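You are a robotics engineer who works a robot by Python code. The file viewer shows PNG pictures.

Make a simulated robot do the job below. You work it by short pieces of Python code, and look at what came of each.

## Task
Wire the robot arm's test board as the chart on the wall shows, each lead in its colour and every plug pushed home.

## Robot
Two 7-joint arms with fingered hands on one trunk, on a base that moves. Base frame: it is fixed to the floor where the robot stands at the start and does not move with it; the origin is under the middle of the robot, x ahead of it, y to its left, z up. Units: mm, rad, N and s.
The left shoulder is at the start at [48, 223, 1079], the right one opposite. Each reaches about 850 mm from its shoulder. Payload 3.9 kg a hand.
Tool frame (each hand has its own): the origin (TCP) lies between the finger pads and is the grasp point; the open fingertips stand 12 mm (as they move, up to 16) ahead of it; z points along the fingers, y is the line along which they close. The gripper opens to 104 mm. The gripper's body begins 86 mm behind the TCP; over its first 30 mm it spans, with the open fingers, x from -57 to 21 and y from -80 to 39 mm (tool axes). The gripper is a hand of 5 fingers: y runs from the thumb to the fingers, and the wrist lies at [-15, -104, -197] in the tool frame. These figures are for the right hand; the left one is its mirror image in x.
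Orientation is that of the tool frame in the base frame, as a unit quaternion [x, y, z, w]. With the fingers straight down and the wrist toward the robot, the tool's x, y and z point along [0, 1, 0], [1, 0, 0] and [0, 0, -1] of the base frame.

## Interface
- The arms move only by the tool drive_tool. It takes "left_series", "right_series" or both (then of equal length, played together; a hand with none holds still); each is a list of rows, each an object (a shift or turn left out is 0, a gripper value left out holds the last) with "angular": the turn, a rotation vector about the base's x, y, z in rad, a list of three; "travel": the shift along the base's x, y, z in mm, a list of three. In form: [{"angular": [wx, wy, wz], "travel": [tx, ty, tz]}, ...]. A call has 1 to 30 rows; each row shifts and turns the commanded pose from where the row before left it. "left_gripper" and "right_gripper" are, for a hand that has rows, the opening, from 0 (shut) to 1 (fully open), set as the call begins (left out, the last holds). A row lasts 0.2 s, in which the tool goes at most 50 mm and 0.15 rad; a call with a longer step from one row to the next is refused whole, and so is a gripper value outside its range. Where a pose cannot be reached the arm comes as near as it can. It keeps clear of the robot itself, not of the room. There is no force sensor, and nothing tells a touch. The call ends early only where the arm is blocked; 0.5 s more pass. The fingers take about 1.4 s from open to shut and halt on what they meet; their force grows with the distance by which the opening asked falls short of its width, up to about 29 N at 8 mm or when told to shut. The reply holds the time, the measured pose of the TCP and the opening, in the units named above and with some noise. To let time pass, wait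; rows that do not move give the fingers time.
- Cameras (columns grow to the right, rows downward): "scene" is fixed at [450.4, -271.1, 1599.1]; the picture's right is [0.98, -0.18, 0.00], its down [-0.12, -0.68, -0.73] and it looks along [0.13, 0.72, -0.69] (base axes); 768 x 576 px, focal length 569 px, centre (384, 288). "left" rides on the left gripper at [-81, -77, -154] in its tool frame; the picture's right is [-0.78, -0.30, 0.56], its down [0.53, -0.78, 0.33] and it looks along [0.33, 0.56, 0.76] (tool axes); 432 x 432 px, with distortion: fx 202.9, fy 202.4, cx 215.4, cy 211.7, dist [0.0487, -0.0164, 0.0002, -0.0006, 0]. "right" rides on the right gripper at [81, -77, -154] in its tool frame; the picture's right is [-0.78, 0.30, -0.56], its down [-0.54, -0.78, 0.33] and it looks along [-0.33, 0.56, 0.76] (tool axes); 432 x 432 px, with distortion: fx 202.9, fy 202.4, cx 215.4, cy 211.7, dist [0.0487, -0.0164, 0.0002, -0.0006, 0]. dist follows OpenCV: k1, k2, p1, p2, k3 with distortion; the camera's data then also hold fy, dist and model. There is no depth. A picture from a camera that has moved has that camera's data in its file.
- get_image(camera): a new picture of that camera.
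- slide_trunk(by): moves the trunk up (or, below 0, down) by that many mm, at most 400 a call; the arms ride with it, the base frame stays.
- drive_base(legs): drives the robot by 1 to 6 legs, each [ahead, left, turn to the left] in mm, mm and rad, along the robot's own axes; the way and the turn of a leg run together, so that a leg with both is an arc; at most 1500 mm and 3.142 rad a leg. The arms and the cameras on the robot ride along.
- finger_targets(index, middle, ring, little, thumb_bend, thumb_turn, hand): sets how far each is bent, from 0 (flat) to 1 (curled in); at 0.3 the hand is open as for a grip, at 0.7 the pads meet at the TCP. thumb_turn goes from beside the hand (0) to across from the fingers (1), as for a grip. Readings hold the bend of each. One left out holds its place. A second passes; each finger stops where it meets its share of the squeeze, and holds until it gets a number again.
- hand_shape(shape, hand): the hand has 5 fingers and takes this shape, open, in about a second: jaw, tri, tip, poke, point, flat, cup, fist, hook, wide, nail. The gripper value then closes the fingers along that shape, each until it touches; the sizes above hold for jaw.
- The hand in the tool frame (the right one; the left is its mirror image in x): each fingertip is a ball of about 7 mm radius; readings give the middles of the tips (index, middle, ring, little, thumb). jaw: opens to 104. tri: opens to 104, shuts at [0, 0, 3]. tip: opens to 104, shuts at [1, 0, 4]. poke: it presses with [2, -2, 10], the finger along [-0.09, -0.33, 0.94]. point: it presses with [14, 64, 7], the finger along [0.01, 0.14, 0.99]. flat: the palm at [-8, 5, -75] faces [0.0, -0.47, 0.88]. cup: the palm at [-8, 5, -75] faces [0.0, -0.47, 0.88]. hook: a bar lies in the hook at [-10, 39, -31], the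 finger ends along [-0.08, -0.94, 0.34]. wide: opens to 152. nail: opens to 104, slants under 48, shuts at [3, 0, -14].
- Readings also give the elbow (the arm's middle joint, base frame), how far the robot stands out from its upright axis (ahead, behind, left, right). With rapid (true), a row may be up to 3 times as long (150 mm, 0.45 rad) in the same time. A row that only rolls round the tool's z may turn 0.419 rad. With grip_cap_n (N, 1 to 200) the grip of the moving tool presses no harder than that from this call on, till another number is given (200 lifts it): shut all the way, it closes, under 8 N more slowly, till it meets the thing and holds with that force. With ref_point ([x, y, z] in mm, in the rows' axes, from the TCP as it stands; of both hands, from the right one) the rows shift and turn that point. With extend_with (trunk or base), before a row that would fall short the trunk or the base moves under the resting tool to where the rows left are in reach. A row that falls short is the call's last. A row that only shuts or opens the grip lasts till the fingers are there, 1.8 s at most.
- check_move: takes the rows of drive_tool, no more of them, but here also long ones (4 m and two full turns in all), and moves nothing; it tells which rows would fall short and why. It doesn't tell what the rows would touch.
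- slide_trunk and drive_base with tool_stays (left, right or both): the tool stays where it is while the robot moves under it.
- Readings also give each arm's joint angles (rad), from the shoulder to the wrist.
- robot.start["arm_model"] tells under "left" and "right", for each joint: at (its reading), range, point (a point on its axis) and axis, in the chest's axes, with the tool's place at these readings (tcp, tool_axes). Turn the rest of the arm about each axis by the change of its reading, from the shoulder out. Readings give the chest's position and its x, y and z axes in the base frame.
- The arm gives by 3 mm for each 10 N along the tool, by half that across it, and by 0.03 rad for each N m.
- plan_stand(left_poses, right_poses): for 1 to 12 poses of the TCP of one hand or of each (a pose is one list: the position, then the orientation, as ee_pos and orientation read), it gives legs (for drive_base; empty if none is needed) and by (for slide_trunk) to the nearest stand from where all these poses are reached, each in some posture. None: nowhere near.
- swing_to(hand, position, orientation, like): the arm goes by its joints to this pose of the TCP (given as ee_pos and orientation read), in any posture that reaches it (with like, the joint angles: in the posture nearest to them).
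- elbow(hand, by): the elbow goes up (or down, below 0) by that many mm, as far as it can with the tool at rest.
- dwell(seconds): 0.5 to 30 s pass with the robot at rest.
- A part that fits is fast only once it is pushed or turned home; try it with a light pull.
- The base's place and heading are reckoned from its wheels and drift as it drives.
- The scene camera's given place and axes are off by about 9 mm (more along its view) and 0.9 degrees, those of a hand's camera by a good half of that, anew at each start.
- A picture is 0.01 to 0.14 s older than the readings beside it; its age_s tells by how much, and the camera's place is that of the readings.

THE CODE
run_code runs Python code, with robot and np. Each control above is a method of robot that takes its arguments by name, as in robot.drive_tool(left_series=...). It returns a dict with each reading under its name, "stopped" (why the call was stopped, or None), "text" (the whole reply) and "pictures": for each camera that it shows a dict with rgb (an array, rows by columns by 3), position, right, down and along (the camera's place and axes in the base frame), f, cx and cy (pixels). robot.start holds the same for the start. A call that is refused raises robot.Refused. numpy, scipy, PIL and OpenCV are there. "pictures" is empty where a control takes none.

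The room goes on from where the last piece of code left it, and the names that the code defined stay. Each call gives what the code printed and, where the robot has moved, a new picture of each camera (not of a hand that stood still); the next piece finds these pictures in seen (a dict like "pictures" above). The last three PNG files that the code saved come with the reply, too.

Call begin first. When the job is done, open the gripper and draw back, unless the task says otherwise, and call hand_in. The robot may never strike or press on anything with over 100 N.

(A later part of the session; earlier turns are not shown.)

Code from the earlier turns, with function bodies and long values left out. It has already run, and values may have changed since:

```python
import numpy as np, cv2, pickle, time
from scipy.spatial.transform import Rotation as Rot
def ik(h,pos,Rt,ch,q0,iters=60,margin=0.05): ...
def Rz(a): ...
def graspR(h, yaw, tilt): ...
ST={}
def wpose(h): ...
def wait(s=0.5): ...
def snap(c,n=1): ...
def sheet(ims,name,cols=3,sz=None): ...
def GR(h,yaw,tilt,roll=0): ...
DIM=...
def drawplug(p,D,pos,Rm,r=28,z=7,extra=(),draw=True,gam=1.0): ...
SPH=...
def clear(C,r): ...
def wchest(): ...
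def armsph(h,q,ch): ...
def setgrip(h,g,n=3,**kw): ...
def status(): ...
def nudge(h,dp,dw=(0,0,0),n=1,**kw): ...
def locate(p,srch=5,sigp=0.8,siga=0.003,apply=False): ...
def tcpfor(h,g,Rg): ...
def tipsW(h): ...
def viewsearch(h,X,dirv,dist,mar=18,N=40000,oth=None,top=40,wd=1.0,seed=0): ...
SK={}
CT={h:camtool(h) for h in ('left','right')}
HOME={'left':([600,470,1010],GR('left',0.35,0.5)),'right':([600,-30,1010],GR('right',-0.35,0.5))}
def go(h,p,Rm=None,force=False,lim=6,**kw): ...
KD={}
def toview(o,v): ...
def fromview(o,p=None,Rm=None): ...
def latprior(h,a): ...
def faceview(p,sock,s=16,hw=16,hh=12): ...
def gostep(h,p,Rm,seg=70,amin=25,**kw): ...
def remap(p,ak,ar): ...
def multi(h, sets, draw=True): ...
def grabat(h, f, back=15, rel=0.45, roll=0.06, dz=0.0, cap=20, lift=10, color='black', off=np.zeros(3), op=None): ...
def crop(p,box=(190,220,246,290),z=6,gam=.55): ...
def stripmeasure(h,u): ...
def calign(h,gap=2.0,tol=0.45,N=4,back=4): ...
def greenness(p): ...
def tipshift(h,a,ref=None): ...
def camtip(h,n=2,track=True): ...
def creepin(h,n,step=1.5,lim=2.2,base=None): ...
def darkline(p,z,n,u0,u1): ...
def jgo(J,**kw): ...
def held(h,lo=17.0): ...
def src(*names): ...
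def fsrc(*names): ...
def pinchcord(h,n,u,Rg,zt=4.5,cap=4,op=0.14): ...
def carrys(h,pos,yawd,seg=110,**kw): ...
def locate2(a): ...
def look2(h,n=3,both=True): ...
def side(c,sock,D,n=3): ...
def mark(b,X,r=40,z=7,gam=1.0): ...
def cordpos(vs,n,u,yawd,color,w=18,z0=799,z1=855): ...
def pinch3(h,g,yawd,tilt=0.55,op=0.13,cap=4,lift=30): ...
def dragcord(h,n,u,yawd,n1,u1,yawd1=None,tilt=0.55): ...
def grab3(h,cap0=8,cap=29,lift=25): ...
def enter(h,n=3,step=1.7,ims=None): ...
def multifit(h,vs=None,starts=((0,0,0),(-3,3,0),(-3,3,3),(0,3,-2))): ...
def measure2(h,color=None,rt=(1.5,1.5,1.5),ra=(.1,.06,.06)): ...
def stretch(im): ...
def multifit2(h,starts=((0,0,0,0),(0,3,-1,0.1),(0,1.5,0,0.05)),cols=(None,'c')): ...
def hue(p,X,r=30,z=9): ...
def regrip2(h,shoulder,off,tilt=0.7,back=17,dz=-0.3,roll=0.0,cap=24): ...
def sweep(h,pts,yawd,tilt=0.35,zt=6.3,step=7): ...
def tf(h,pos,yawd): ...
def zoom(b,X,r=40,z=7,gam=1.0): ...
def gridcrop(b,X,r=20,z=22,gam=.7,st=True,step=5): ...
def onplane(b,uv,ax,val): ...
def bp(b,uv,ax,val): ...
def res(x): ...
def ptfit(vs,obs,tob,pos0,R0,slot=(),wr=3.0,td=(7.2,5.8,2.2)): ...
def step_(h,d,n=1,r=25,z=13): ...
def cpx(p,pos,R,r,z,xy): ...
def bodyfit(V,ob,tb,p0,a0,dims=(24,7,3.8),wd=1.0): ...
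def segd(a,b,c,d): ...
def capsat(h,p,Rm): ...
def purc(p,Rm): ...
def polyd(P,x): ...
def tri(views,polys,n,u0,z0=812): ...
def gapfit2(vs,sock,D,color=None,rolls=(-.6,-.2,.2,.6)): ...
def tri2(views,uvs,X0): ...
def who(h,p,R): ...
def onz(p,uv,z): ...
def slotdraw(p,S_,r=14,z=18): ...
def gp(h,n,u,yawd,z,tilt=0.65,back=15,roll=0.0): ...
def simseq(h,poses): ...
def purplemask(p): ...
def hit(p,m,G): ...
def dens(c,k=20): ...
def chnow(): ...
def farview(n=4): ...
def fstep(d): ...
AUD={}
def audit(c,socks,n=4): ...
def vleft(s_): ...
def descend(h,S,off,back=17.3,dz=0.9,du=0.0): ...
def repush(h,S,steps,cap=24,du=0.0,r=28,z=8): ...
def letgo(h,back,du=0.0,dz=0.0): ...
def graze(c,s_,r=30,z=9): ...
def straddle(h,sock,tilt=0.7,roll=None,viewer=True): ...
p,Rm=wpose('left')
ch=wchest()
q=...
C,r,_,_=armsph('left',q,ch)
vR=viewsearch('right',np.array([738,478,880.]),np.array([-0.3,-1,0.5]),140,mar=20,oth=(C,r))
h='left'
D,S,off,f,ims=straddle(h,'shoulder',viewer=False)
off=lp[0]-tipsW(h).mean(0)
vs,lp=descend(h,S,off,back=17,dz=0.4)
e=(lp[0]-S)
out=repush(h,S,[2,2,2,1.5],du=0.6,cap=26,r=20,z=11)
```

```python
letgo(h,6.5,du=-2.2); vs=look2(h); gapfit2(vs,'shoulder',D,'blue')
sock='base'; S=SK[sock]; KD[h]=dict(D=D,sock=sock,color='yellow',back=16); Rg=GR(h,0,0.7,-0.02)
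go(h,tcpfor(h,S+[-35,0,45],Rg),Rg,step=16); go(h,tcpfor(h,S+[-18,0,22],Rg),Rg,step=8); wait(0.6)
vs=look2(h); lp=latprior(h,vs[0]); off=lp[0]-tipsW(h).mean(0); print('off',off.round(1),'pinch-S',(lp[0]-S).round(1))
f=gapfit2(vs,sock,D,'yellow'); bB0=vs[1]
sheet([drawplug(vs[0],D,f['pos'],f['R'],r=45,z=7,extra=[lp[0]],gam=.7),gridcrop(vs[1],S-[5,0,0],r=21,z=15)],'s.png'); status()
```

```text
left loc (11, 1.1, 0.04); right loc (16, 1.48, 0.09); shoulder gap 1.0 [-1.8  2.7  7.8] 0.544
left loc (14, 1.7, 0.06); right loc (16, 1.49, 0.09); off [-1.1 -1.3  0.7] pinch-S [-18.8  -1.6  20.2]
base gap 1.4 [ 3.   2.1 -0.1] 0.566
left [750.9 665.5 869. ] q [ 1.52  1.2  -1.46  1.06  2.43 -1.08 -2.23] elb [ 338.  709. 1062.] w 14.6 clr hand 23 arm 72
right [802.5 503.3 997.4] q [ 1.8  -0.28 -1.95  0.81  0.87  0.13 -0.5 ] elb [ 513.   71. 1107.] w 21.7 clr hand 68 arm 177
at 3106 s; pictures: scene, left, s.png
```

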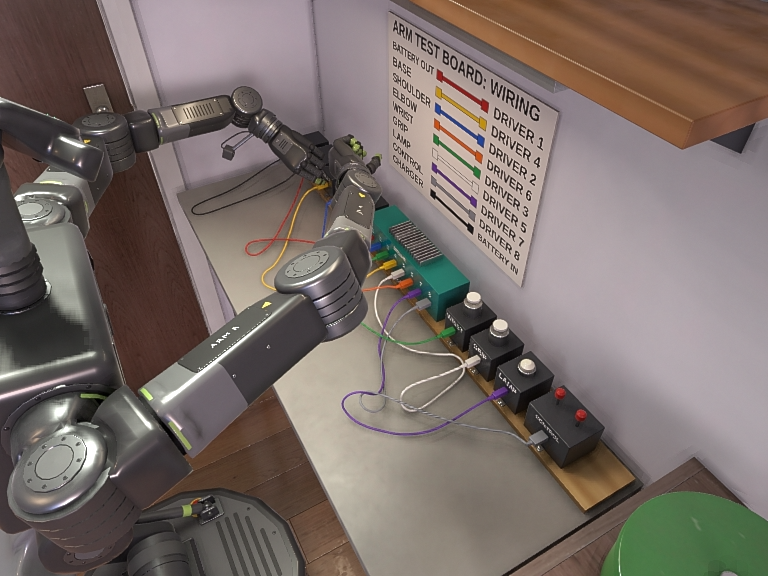

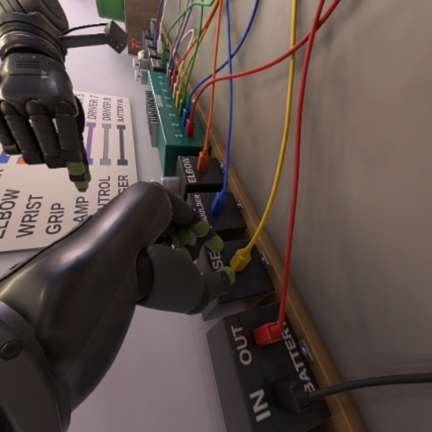

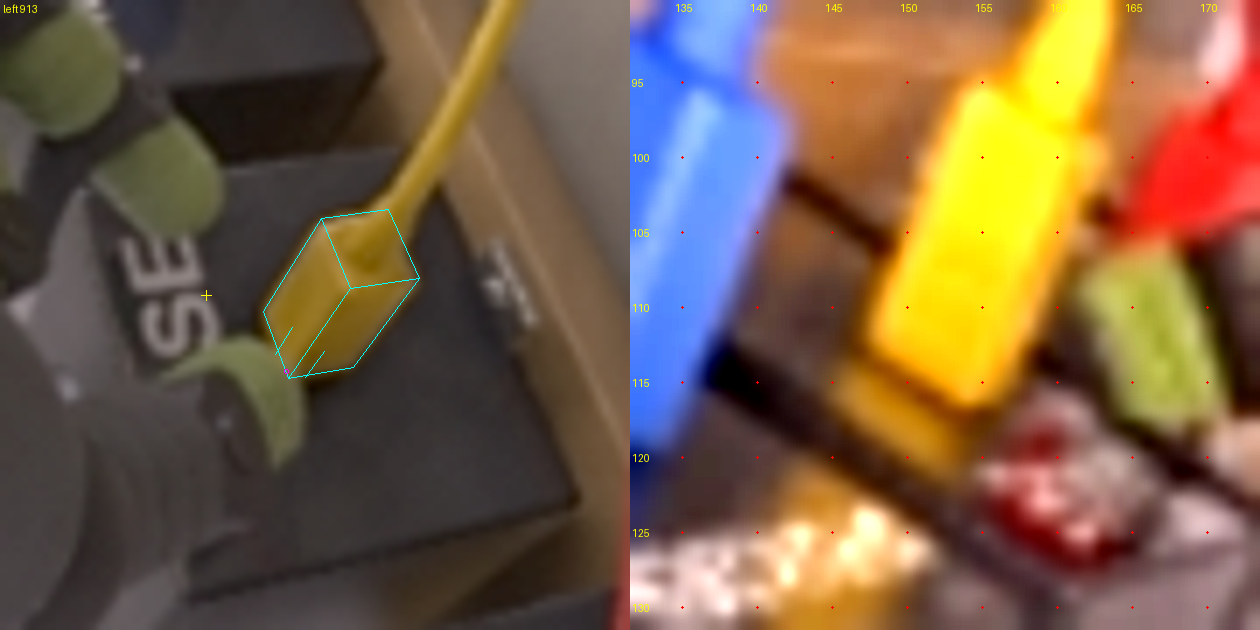

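```python
vs,lp=descend(h,S,off,back=17.3,dz=0.2,du=-0.3)
e=(lp[0]-S); assert abs(e[1])<1.8 and abs(e[2])<2.5, e
out=repush(h,S,[2,2,2,1.5],du=0.5,cap=26,r=20,z=11); sheet(out,'s.png')
```

```text
left loc (5, 5.17, 0.13); right loc (16, 1.48, 0.09); pinch-S [-17.8  -0.4  -1.4] tips [[-17.8, -14.9, -0.7], [-17.6, 16.7, -0.4]]
[754.3 668.4 845.3] [-0.4, 9.2, 3.8] [-0.3, -9.7, 3.1]
[754.4 666.7 847. ] [-0.4, 9.2, 3.8] [-0.4, -9.4, 3.4]
[754.4 666.7 846.9] [-1.1, 9.9, 3.7] [-0.2, -9.3, 3.2]
[755.3 667.  844.9] [-1.1, 9.9, 3.7] [-0.2, -9.3, 3.2]
[755.  668.  845.4] [-1.1, 9.9, 3.7] [-0.2, -9.3, 3.2]
at 3117 s; pictures: scene, left, s.png
```

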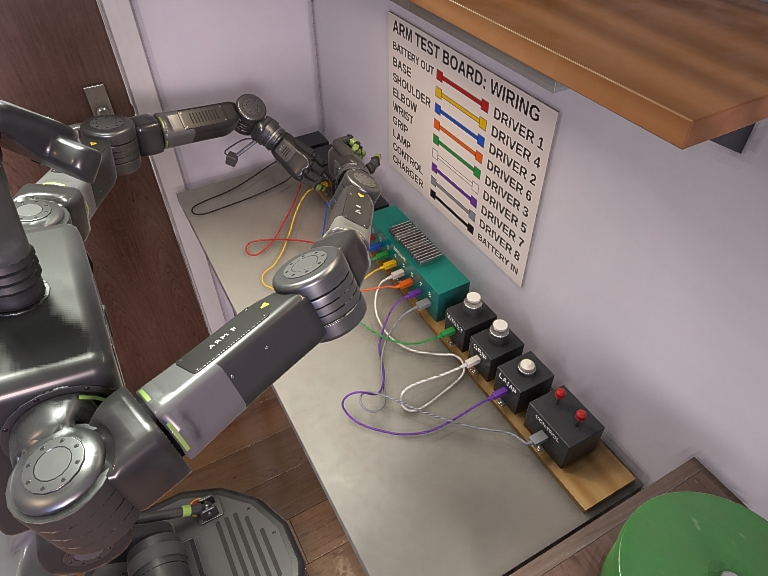

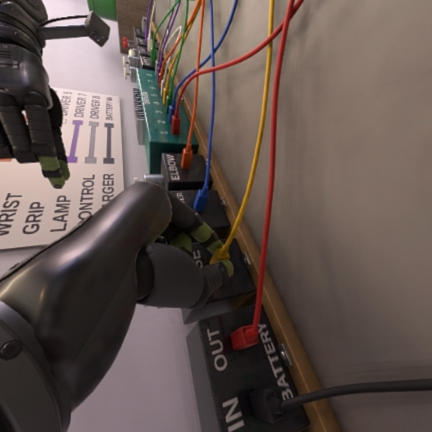

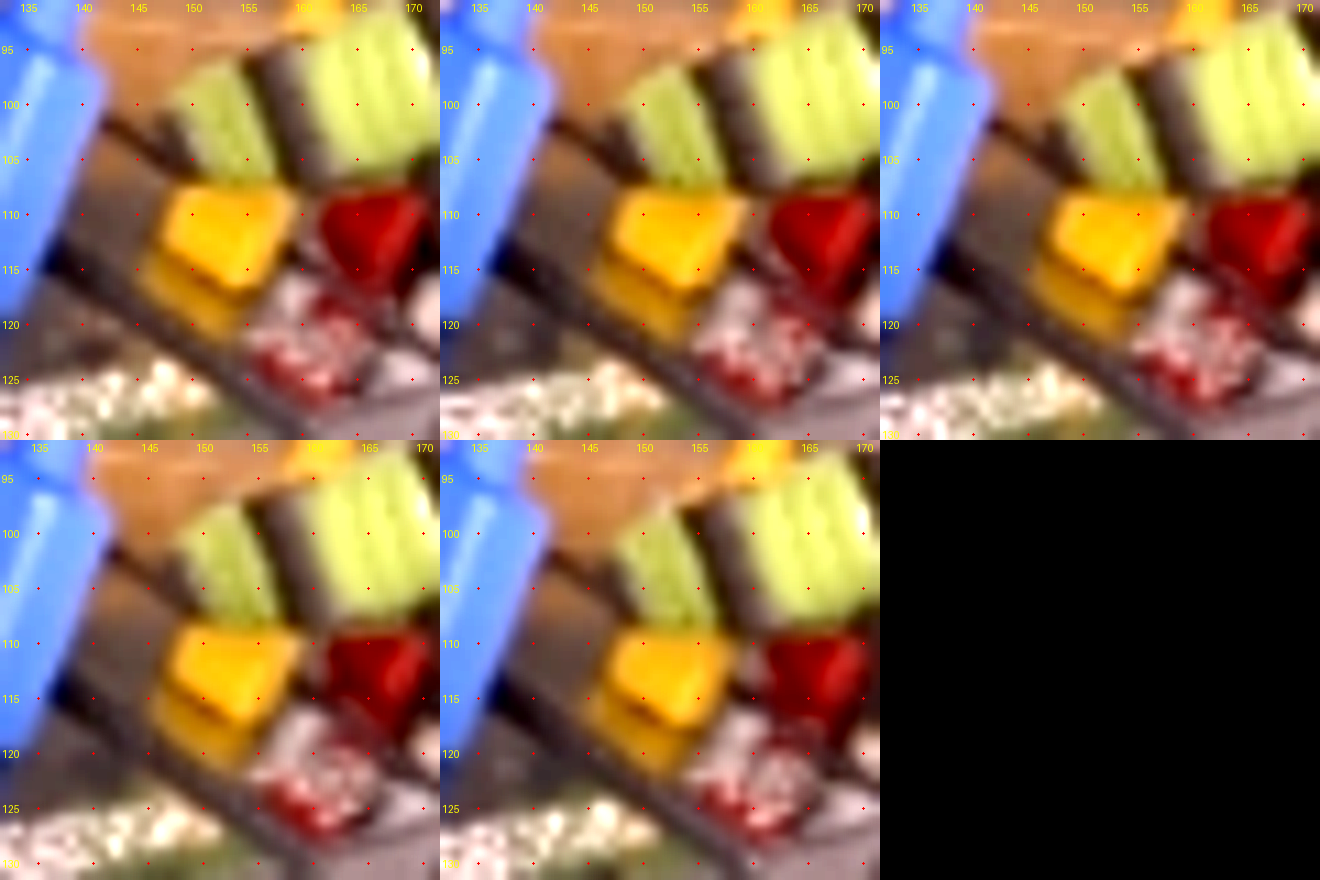

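```python
setgrip(h,0.0,2,grip_cap_n=28); out=[]
for d in ([1.0,1.3,0.8],[0.5,-2.2,0],[0.5,1.2,0]):
    nudge(h,d); wait(0.5); b=snap('right',3); locate(b,apply=True); print(tipsW(h).mean(0).round(1),ST[h+'_fingertips'][0],ST[h+'_fingertips'][4]); out.append(gridcrop(b,S-[5,0,0],r=20,z=11))
letgo(h,8.3,du=-2.0,dz=-0.4); vs=look2(h); gapfit2(vs,'base',D,'yellow')
out+=[gridcrop(vs[1],S-[5,0,0],r=20,z=11),gridcrop(bB0,S-[5,0,0],r=20,z=11)]; sheet(out,'s.png')
```

```text
[755.3 668.3 845.4] [-0.8, 10.1, 3.9] [-0.2, -9.3, 3.2]
[755.  668.8 844.9] [-1.4, 9.2, 4.3] [-1.2, -9.9, 3.0]
[755.  668.9 844.9] [-1.4, 9.2, 4.3] [-1.2, -9.9, 3.0]
left loc (14, 1.09, 0.09); right loc (16, 1.87, 0.1); base gap 1.1 [3.  0.9 2.2] 0.581
at 3126 s; pictures: scene, left, s.png
```

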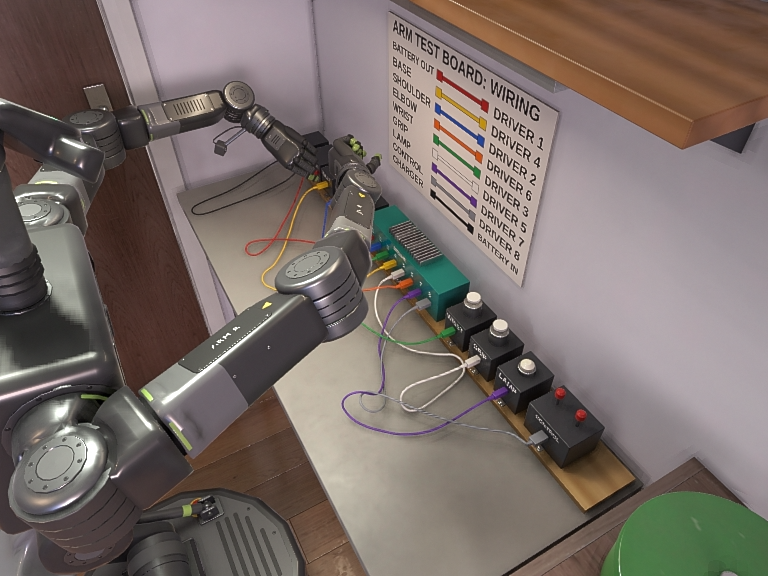

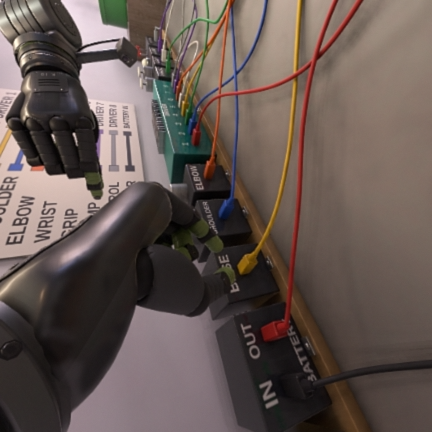

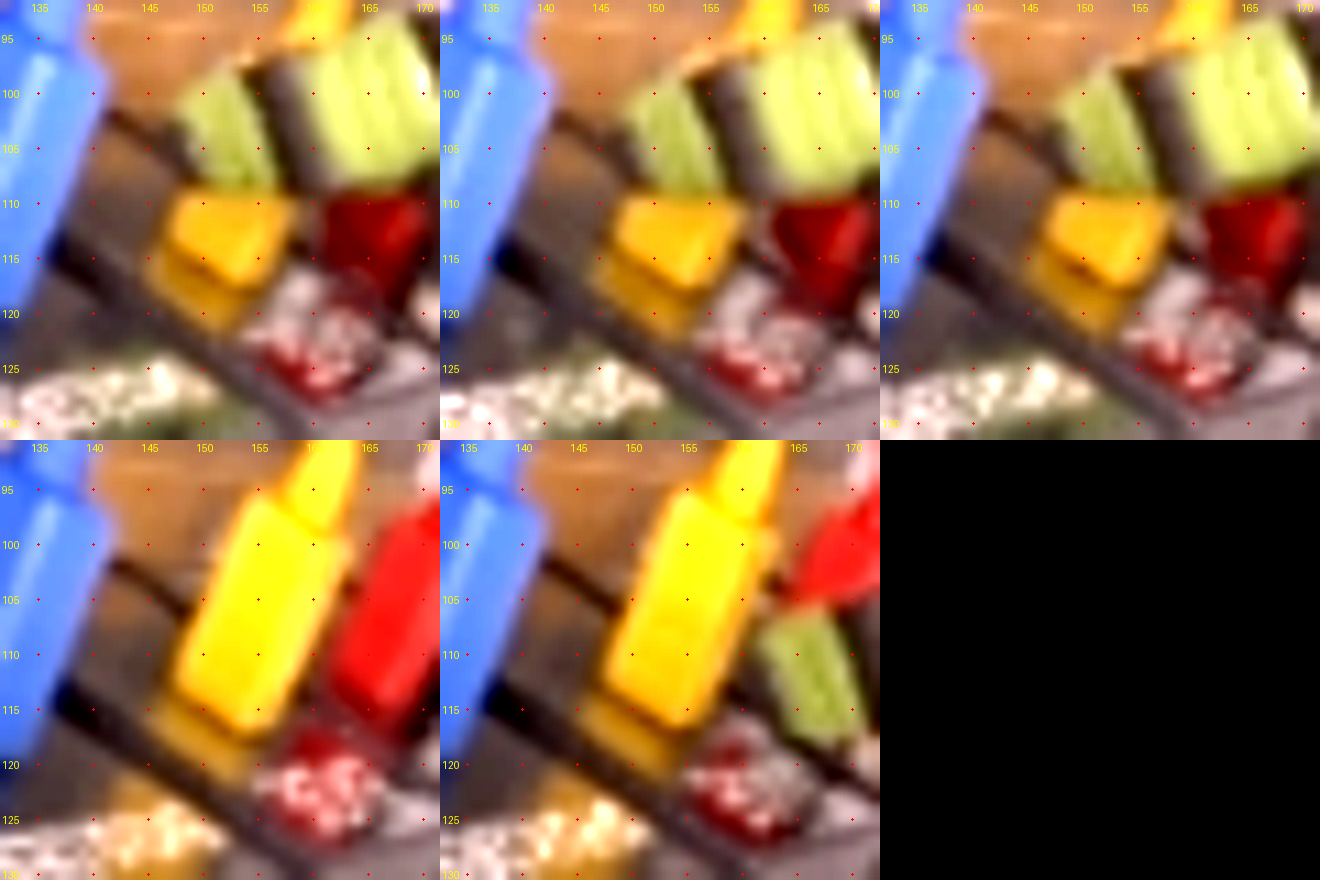

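```python
fromview('right'); p,Rm=wpose('left'); go('left',p+[-40,-20,70],Rm)
def highview(h,X,N=200000,zmin=880,mar=22,seed=1,top=3000,graz=0.55):
    rs=np.random.default_rng(seed); sg=1 if h=='right' else -1; ch=wchest(); Rc,tc=CT[h]; X=np.array(X,float)
    yaw=rs.uniform(-1.3,1.3,N); tilt=rs.uniform(0,1.6,N); roll=rs.uniform(-0.9,0.9,N)
    Rs=Rot.from_euler('ZXY',np.c_[yaw,roll,-tilt]).as_matrix()@graspR(h,0,0)
    d=rs.normal(0,1,(N,3)); d[:,0]=-abs(d[:,0])*0.6; d[:,2]=abs(d[:,2]); d/=np.linalg.norm(d,axis=1,keepdims=True); ds=rs.uniform(100,260,N)
    P=X+d*ds[:,None]-Rs@tc; c=-np.einsum('ij,nkj,nk->ni',Rc,Rs,d); u=203*c[:,0]/c[:,2]*sg+215; v=203*c[:,1]/c[:,2]+212
    ok=(c[:,2]>0.5)&(u>30)&(v>35)&(v<397)&(u<397)&((u<175)|(v<150))&(d[:,0]>-graz-0.2)&(d[:,0]<-0.2)&(d[:,2]>0.35)
    res=203/ds/c[:,2]**1.5*np.sqrt(1-d[:,0]**2); idx=np.where(ok)[0]
    S_=SPH.copy(); S_[:,0]*=sg; C=np.einsum('nij,kj->nki',Rs[idx],S_[:,:3])+P[idx,None]; r=S_[:,3]
    k=(C[...,2]-r).min(1)>zmin; idx=idx[k]; C=C[k]
    cl=clear(C.reshape(-1,3),np.tile(r,len(idx))).reshape(len(idx),-1).min(1); idx=idx[cl>mar]
    idx=idx[np.argsort(-res[idx])][:top]; q0=np.array(ST[h+'_joint angles']); outs=[]
    for i in idx[:400]:
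        q,e=ik(h,P[i],Rs[i],ch,q0,margin=0.08)
        if e>2e-3 or q[3]<0.45: continue
        Ca,ra,_,_=armsph(h,q,ch)
        if clear(Ca,ra)[-4:].min()<25: continue
        outs.append(dict(p=P[i].round(0),R=Rs[i],dir=d[i].round(2),dist=round(ds[i]),ytr=np.round([yaw[i],tilt[i],roll[i]],2),uv=(round(u[i]),round(v[i])),res=round(res[i],2)))
        if len(outs)>=3: break
    print(len(idx)); return outs
HV={}
for s_ in ('batin','charger'):
    HV[s_]=highview('left',SK[s_]-[8,0,0])
    for v in HV[s_]: print(s_,{k:a for k,a in v.items() if k!='R'})
```

```text
code503:9: RuntimeWarning: invalid value encountered in power
  res=203/ds/c[:,2]**1.5*np.sqrt(1-d[:,0]**2); idx=np.where(ok)[0]
1529
batin {'p': array([809., 773., 962.]), 'dir': array([-0.4 , -0.79,  0.46]), 'dist': 171, 'ytr': array([ 1.22,  1.01, -0.76]), 'uv': (53, 396), 'res': np.float64(2.13)}
batin {'p': array([833., 809., 939.]), 'dir': array([-0.63, -0.27,  0.73]), 'dist': 152, 'ytr': array([ 1.26,  0.38, -0.89]), 'uv': (46, 395), 'res': np.float64(2.06)}
batin {'p': array([821., 819., 933.]), 'dir': array([-0.66, -0.44,  0.61]), 'dist': 137, 'ytr': array([ 1.11,  0.83, -0.62]), 'uv': (40, 303), 'res': np.float64(1.83)}
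772
charger {'p': array([809., 842., 962.]), 'dir': array([-0.4 , -0.79,  0.46]), 'dist': 171, 'ytr': array([ 1.22,  1.01, -0.76]), 'uv': (53, 396), 'res': np.float64(2.13)}
charger {'p': array([837., 797., 924.]), 'dir': array([-0.69, -0.54,  0.48]), 'dist': 155, 'ytr': array([ 0.66,  0.91, -0.46]), 'uv': (81, 390), 'res': np.float64(1.71)}
charger {'p': array([815., 848., 955.]), 'dir': array([-0.46, -0.58,  0.68]), 'dist': 191, 'ytr': array([ 1.25,  0.69, -0.56]), 'uv': (59, 355), 'res': np.float64(1.64)}
at 3131 s; pictures: scene, right, left
```

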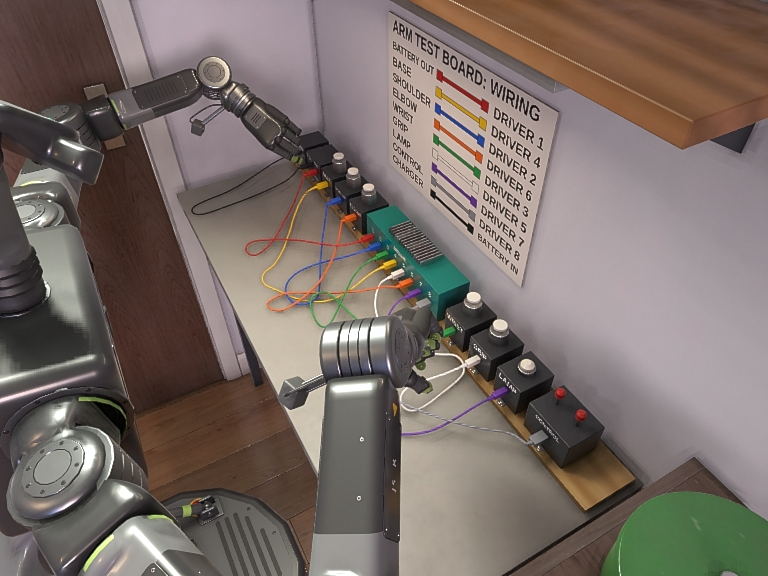

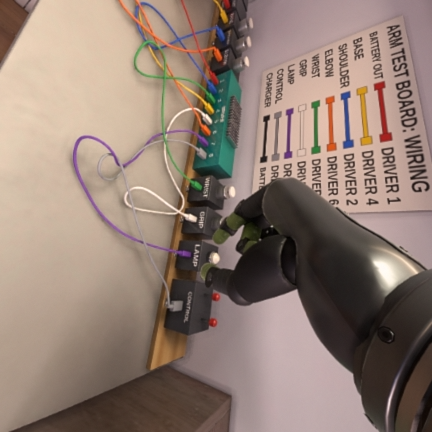

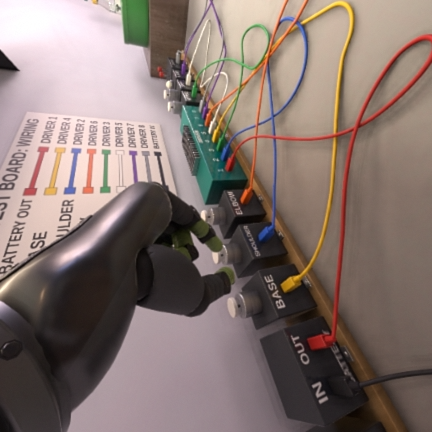

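```python
vg=HV['batin'][0]; RG=vg['R']
def vfar(s_): return np.array([805,773+SK[s_][1]-SK['batin'][1],970.]),RG
seq=[(np.array([690,620,1010.]),wpose('left')[1]),(np.array([730,640,1020.]),RG),vfar('base'),vfar('batout'),vfar('batin'),vfar('charger')]
simseq('left',seq); print(who('left',*vfar('charger')))
```

```text
{'hand': 104, 'tips': 88, 'arm': 58, 'pair': 537, 'err': 0.0, 'q': [1.77, 1.38, -1.38, 1.45, 2.23, -1.19, -1.79]}
{'hand': 119, 'tips': 107, 'arm': 49, 'pair': 438, 'err': 0.001, 'q': [1.59, 1.37, -1.61, 2.07, -0.26, -1.12, 1.09]}
{'hand': 36, 'tips': 44, 'arm': 59, 'pair': 443, 'err': 0.001, 'q': [1.52, 1.2, -1.64, 1.7, -0.4, -0.96, 1.27]}
{'hand': 36, 'tips': 44, 'arm': 67, 'pair': 493, 'err': 0.0, 'q': [1.51, 1.26, -1.64, 1.57, -0.47, -0.79, 1.37]}
{'hand': 49, 'tips': 60, 'arm': 65, 'pair': 551, 'err': 0.0, 'q': [1.51, 1.28, -1.63, 1.48, -0.53, -0.69, 1.45]}
{'hand': 49, 'tips': 60, 'arm': 64, 'pair': 557, 'err': 0.001, 'q': [1.48, 1.28, -1.59, 1.25, -0.73, -0.5, 1.68]}
[(1, [814.0, 820.0, 994.0], 12.0, 49, ([875, -900, 0], [1000, 1200, 2400])), (2, [811.0, 798.0, 1014.0], 14.0, 50, ([875, -900, 0], [1000, 1200, 2400])), (0, [807.0, 844.0, 969.0], 8.0, 60, ([875, -900, 0], [1000, 1200, 2400])), (5, [764.0, 834.0, 1029.0], 14.0, 64, ([-600, 912, 0], [1000, 1200, 2400]))]
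at 3131 s; pictures: none, as the robot has not moved
```

```python
gostep('left',*seq[0]); gostep('left',*seq[1]); status()
out=[]
for s_ in ('base','batout','batin','charger'):
    gostep('left',*vfar(s_)); out.append(graze('left',s_,r=26,z=9))
sheet(out,'s.png'); status()
```

```text
left clear [60]
left clear [53, 50, 49, 49, 49, 50, 56]
left [ 730.4  640.5 1019.9] q [ 1.49  1.36 -1.49  2.08 -0.26 -1.13  1.06] elb [ 287.  730. 1062.] w 16.9 clr hand 120 arm 56
right [ 600.6  -33.8 1010.4] q [ 1.83  1.26 -1.3   2.24  1.56 -1.12 -0.32] elb [ 325. -341. 1100.] w 21.7 clr hand 177 arm 220
left clear [64, 37]
None base gap 0.5 [ 1.8 -0.1  6.4] 0.783
left clear [50]
None batout gap 0.2 [-4.   1.6  0.8] 0.651
left clear [52]
None batin gap -1.9 [-2.   1.4  1.5] 0.245
left clear [49]
None charger gap 0.4 [-1.9  3.2  2. ] 0.377
left [806.6 842.1 968.6] q [ 1.38  1.28 -1.46  1.26 -0.74 -0.48  1.64] elb [ 309.  717. 1050.] w 16.9 clr hand 49 arm 62
right [ 600.6  -33.3 1010.5] q [ 1.82  1.26 -1.3   2.24  1.56 -1.11 -0.32] elb [ 321. -340. 1103.] w 21.7 clr hand 178 arm 222
at 3145 s; pictures: scene, left, s.png
```

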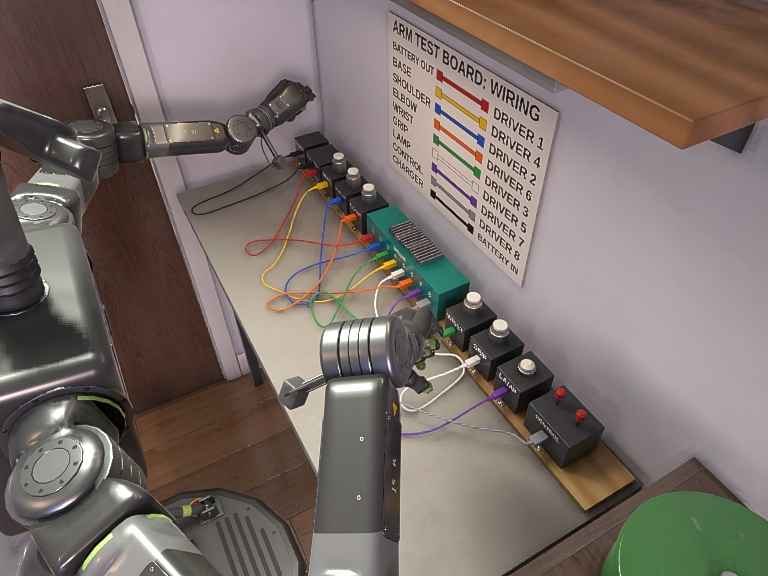

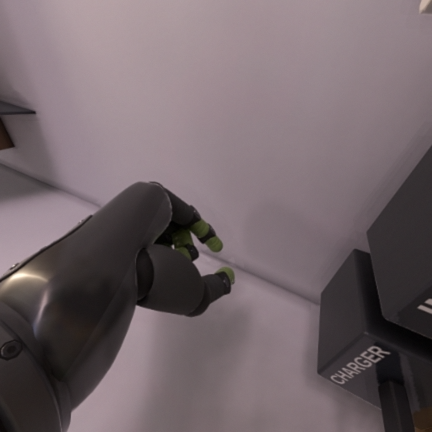

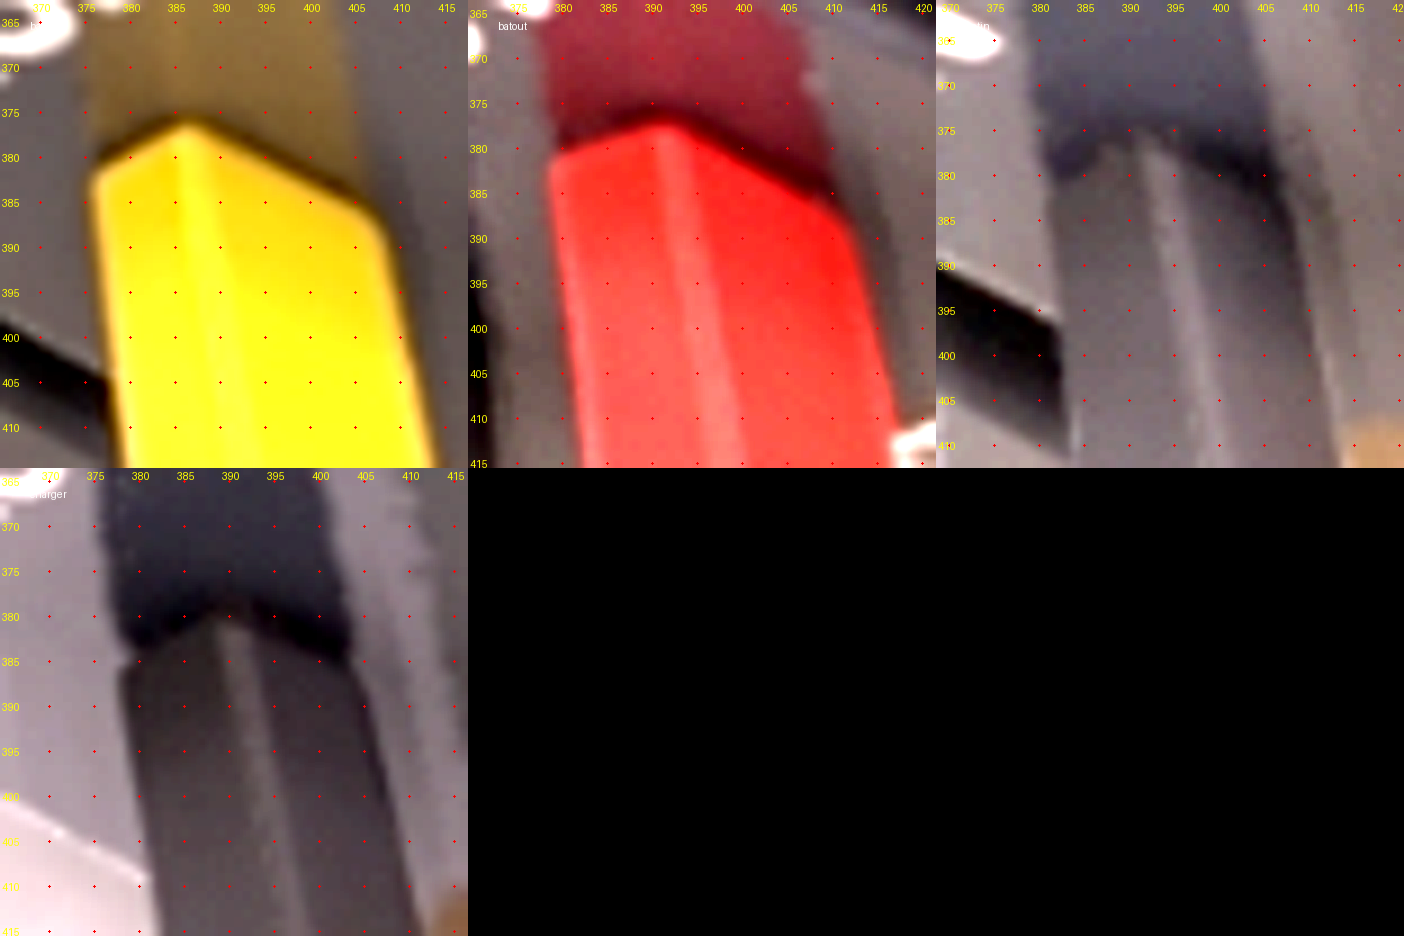

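```python
P=vfar('charger'); go('left',P[0]+[12,-6,-4],P[1]); wait(0.8); b=snap('left',8); locate2(b)
Dc=DIM['usbc']; f=gapfit2([b],'charger',Dc,'black',rolls=(0,))
out=[gridcrop(b,SK['charger']-[3,0,0],r=26,z=9)]
go('left',*P)
for s_ in ('batin','shoulder','elbow'):
    P=vfar(s_); gostep('left',P[0]+[0,0,3],P[1]); out.append(graze('left',s_,r=26,z=9))
sheet(out,'s.png'); status()
```

```text
charger gap 0.3 [-3.8  3.9  2.1] 0.275
left clear [50]
None batin gap -1.9 [-4.3  2.5  1.8] 0.253
left clear [46, 41, 43]
None shoulder gap 1.2 [-1.8  1.7 18.1] 0.717
left clear [40, 41]
None elbow gap 0.6 [ 2.7 -2.  12.2] 0.734
left [805.1 523.8 973.5] q [ 1.49  0.92 -1.59  1.85 -0.32 -1.35  1.07] elb [ 411.  660. 1036.] w 16.9 clr hand 41 arm 127
right [ 600.2  -33.  1010.5] q [ 1.83  1.26 -1.29  2.24  1.56 -1.12 -0.32] elb [ 326. -343. 1102.] w 21.7 clr hand 178 arm 219
at 3154 s; pictures: scene, left, s.png
```

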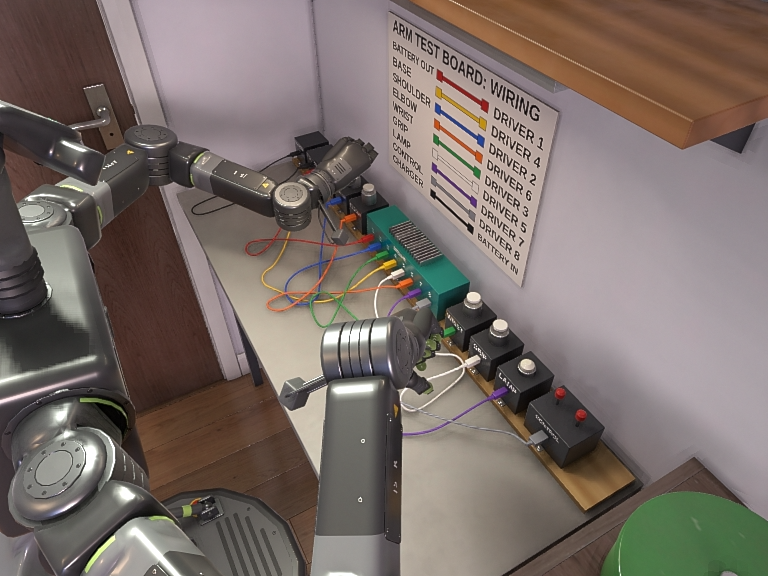

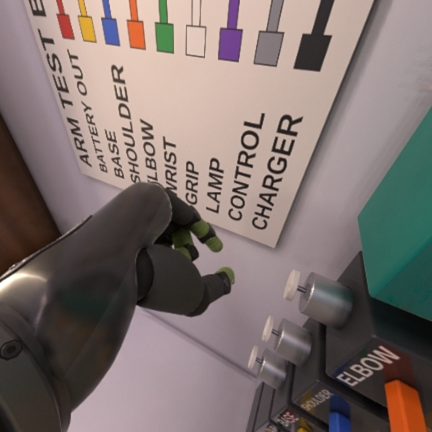

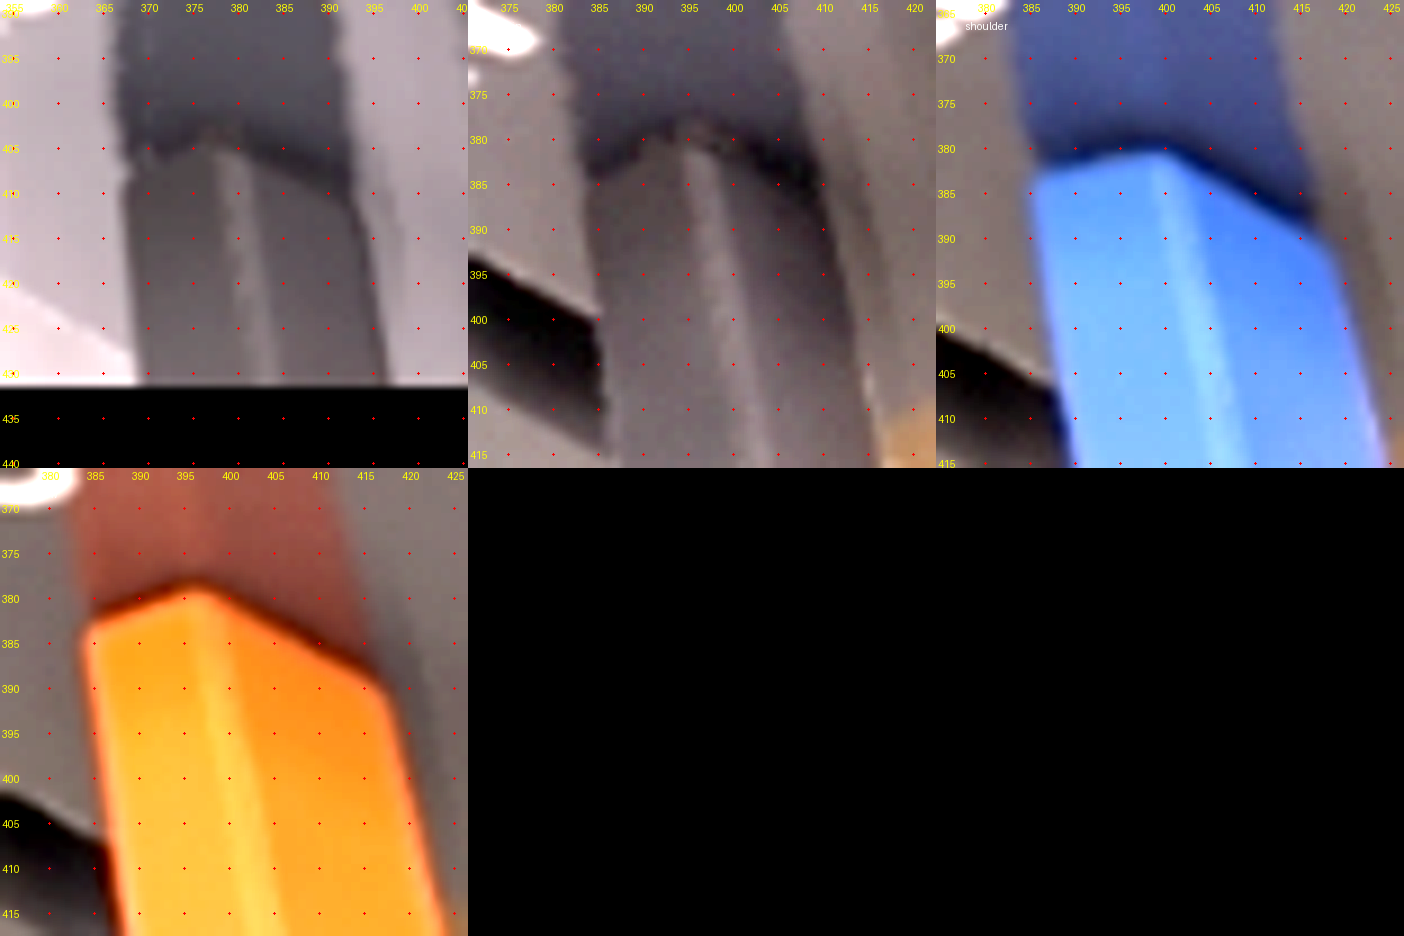

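```python
bS0=AUD['shoulderg'][1]
gostep('left',np.array([740,570,1010.]),RG); gostep('left',*seq[1]); gostep('left',*seq[0])
h='left'; D,S,off,f,ims=straddle(h,'shoulder',viewer=False,roll=0.0)
gostep('right',np.array([620,20,1015.]),HOME['right'][1]); toview('right',vR); wait(0.6)
vs=look2(h); lp=latprior(h,vs[0]); off=lp[0]-tipsW(h).mean(0); print(off.round(1)); f=gapfit2(vs,'shoulder',D,'blue'); bS1=vs[1]
sheet([drawplug(vs[0],D,f['pos'],f['R'],r=45,z=7,extra=[lp[0]],gam=.7),gridcrop(vs[1],S-[5,0,0],r=21,z=15)],'s.png'); status()
```

```text
left clear [71, 77]
left clear [64, 56]
left clear [50, 47, 49, 50, 50, 53, 59]
left clear [55]
left loc (4, 3.53, 0.07); off [-0.4 -0.8  0.3] pinch-S [-16.5  -1.4  21.3]
shoulder gap 0.7 [-1.9  4.3 12.5] 0.571
right clear [161]
left loc (4, 3.44, 0.07); right loc (16, 2.11, 0.09); [ 0.9 -1.1 -1. ]
shoulder gap 0.7 [-2.   2.3  7.7] 0.564
left [751.  591.1 870.7] q [ 1.5   1.21 -1.45  1.34  2.27 -0.89 -2.  ] elb [ 333.  710. 1060.] w 16.9 clr hand 23 arm 70
right [802.8 500.3 996. ] q [ 1.78 -0.27 -1.91  0.82  0.86  0.11 -0.52] elb [ 513.   69. 1102.] w 21.7 clr hand 68 arm 177
at 3177 s; pictures: scene, right, left, s.png
```

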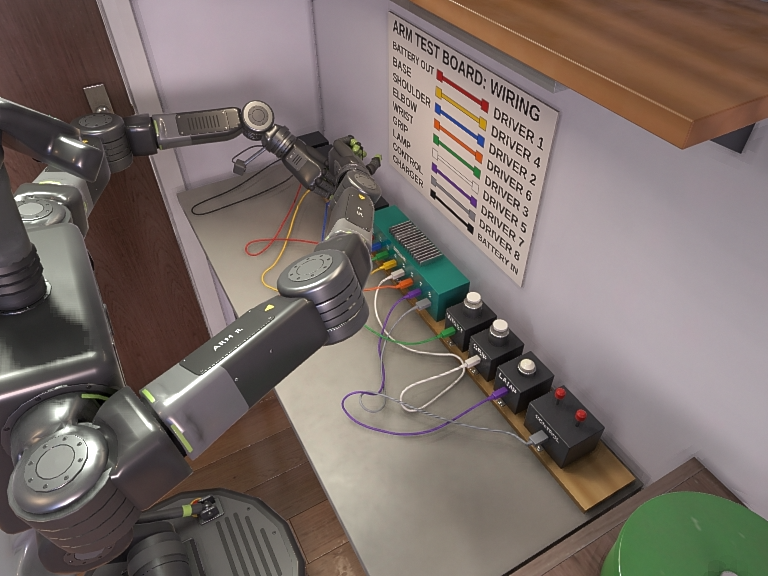

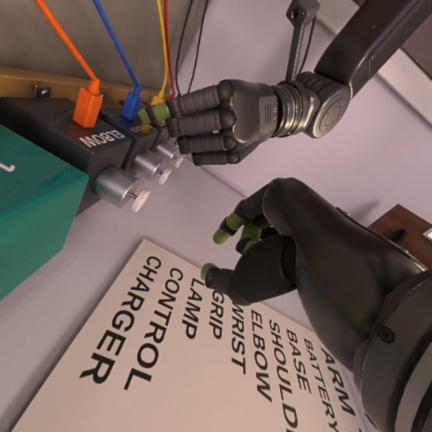

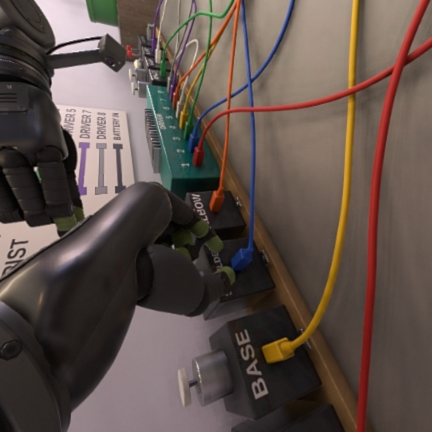

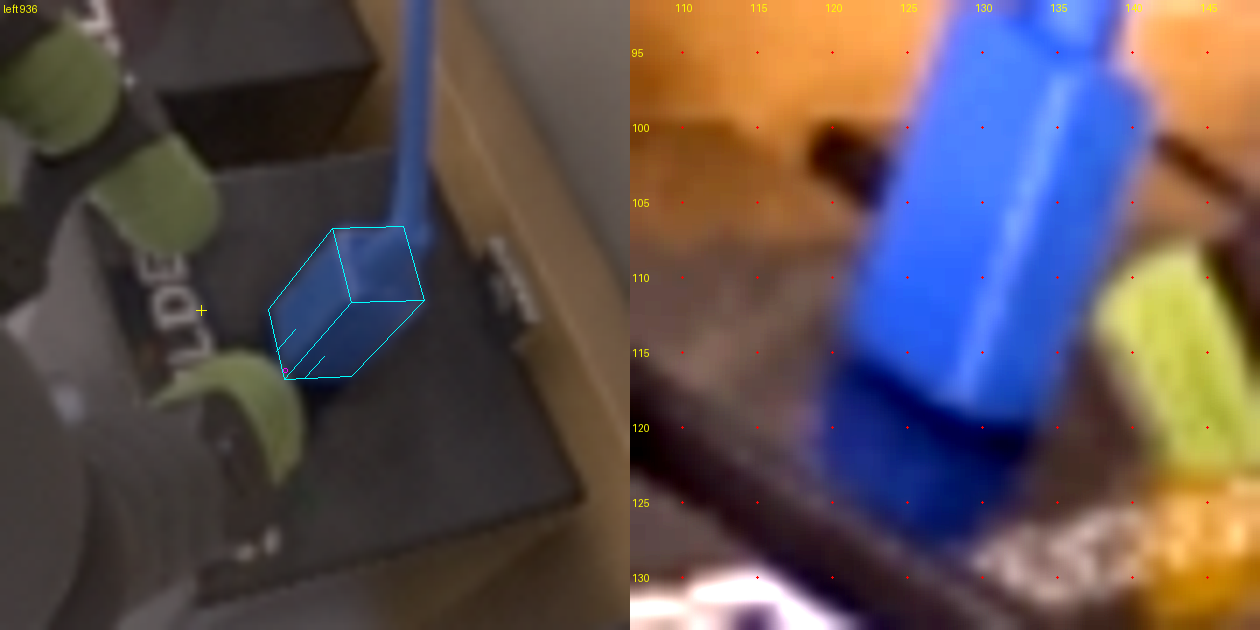

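```python
vs,lp=descend(h,S,np.array([0.2,-1.0,-0.4]),back=17,dz=-0.3,du=0.3)
e=(lp[0]-S); assert abs(e[1])<2 and abs(e[2])<2.5, e
out=repush(h,S,[],cap=27,r=20,z=11)
for d in ([1.5,-0.5,1.0],[2,0.3,0.4],[2,0.3,0.3],[1.5,0.3,0.2],[1.0,1.0,0],[1.0,-1.0,0]):
    nudge(h,d); wait(0.5); b=snap('right',3); locate(b,apply=True); print(tipsW(h).mean(0).round(1),ST[h+'_fingertips'][0],ST[h+'_fingertips'][4]); out.append(gridcrop(b,S-[5,0,0],r=20,z=11))
sheet(out,'s.png')
```

```text
left loc (3, 4.61, 0.1); right loc (16, 2.09, 0.09); pinch-S [-16.7  -0.6  -0.4] tips [[-15.5, -15.4, -0.8], [-16.1, 15.5, 0.3]]
[755.1 593.4 846.2] [-0.6, 8.8, 4.6] [0.7, -10.8, 2.7]
[754.7 592.3 845.5] [-0.6, 8.8, 4.6] [-0.9, -9.3, 3.0]
[754.7 591.4 846.8] [-0.6, 8.8, 4.6] [-0.9, -9.3, 3.0]
[754.8 592.  846.4] [-0.6, 8.8, 4.6] [-1.6, -10.1, 2.8]
[755.  592.  846.5] [-0.6, 8.8, 4.6] [-1.6, -10.1, 2.8]
[754.9 591.6 846. ] [-1.9, 9.4, 3.2] [-1.6, -10.1, 2.8]
[755.1 591.4 846. ] [-1.9, 9.4, 3.2] [-1.6, -10.1, 2.8]
at 3190 s; pictures: scene, left, s.png
```

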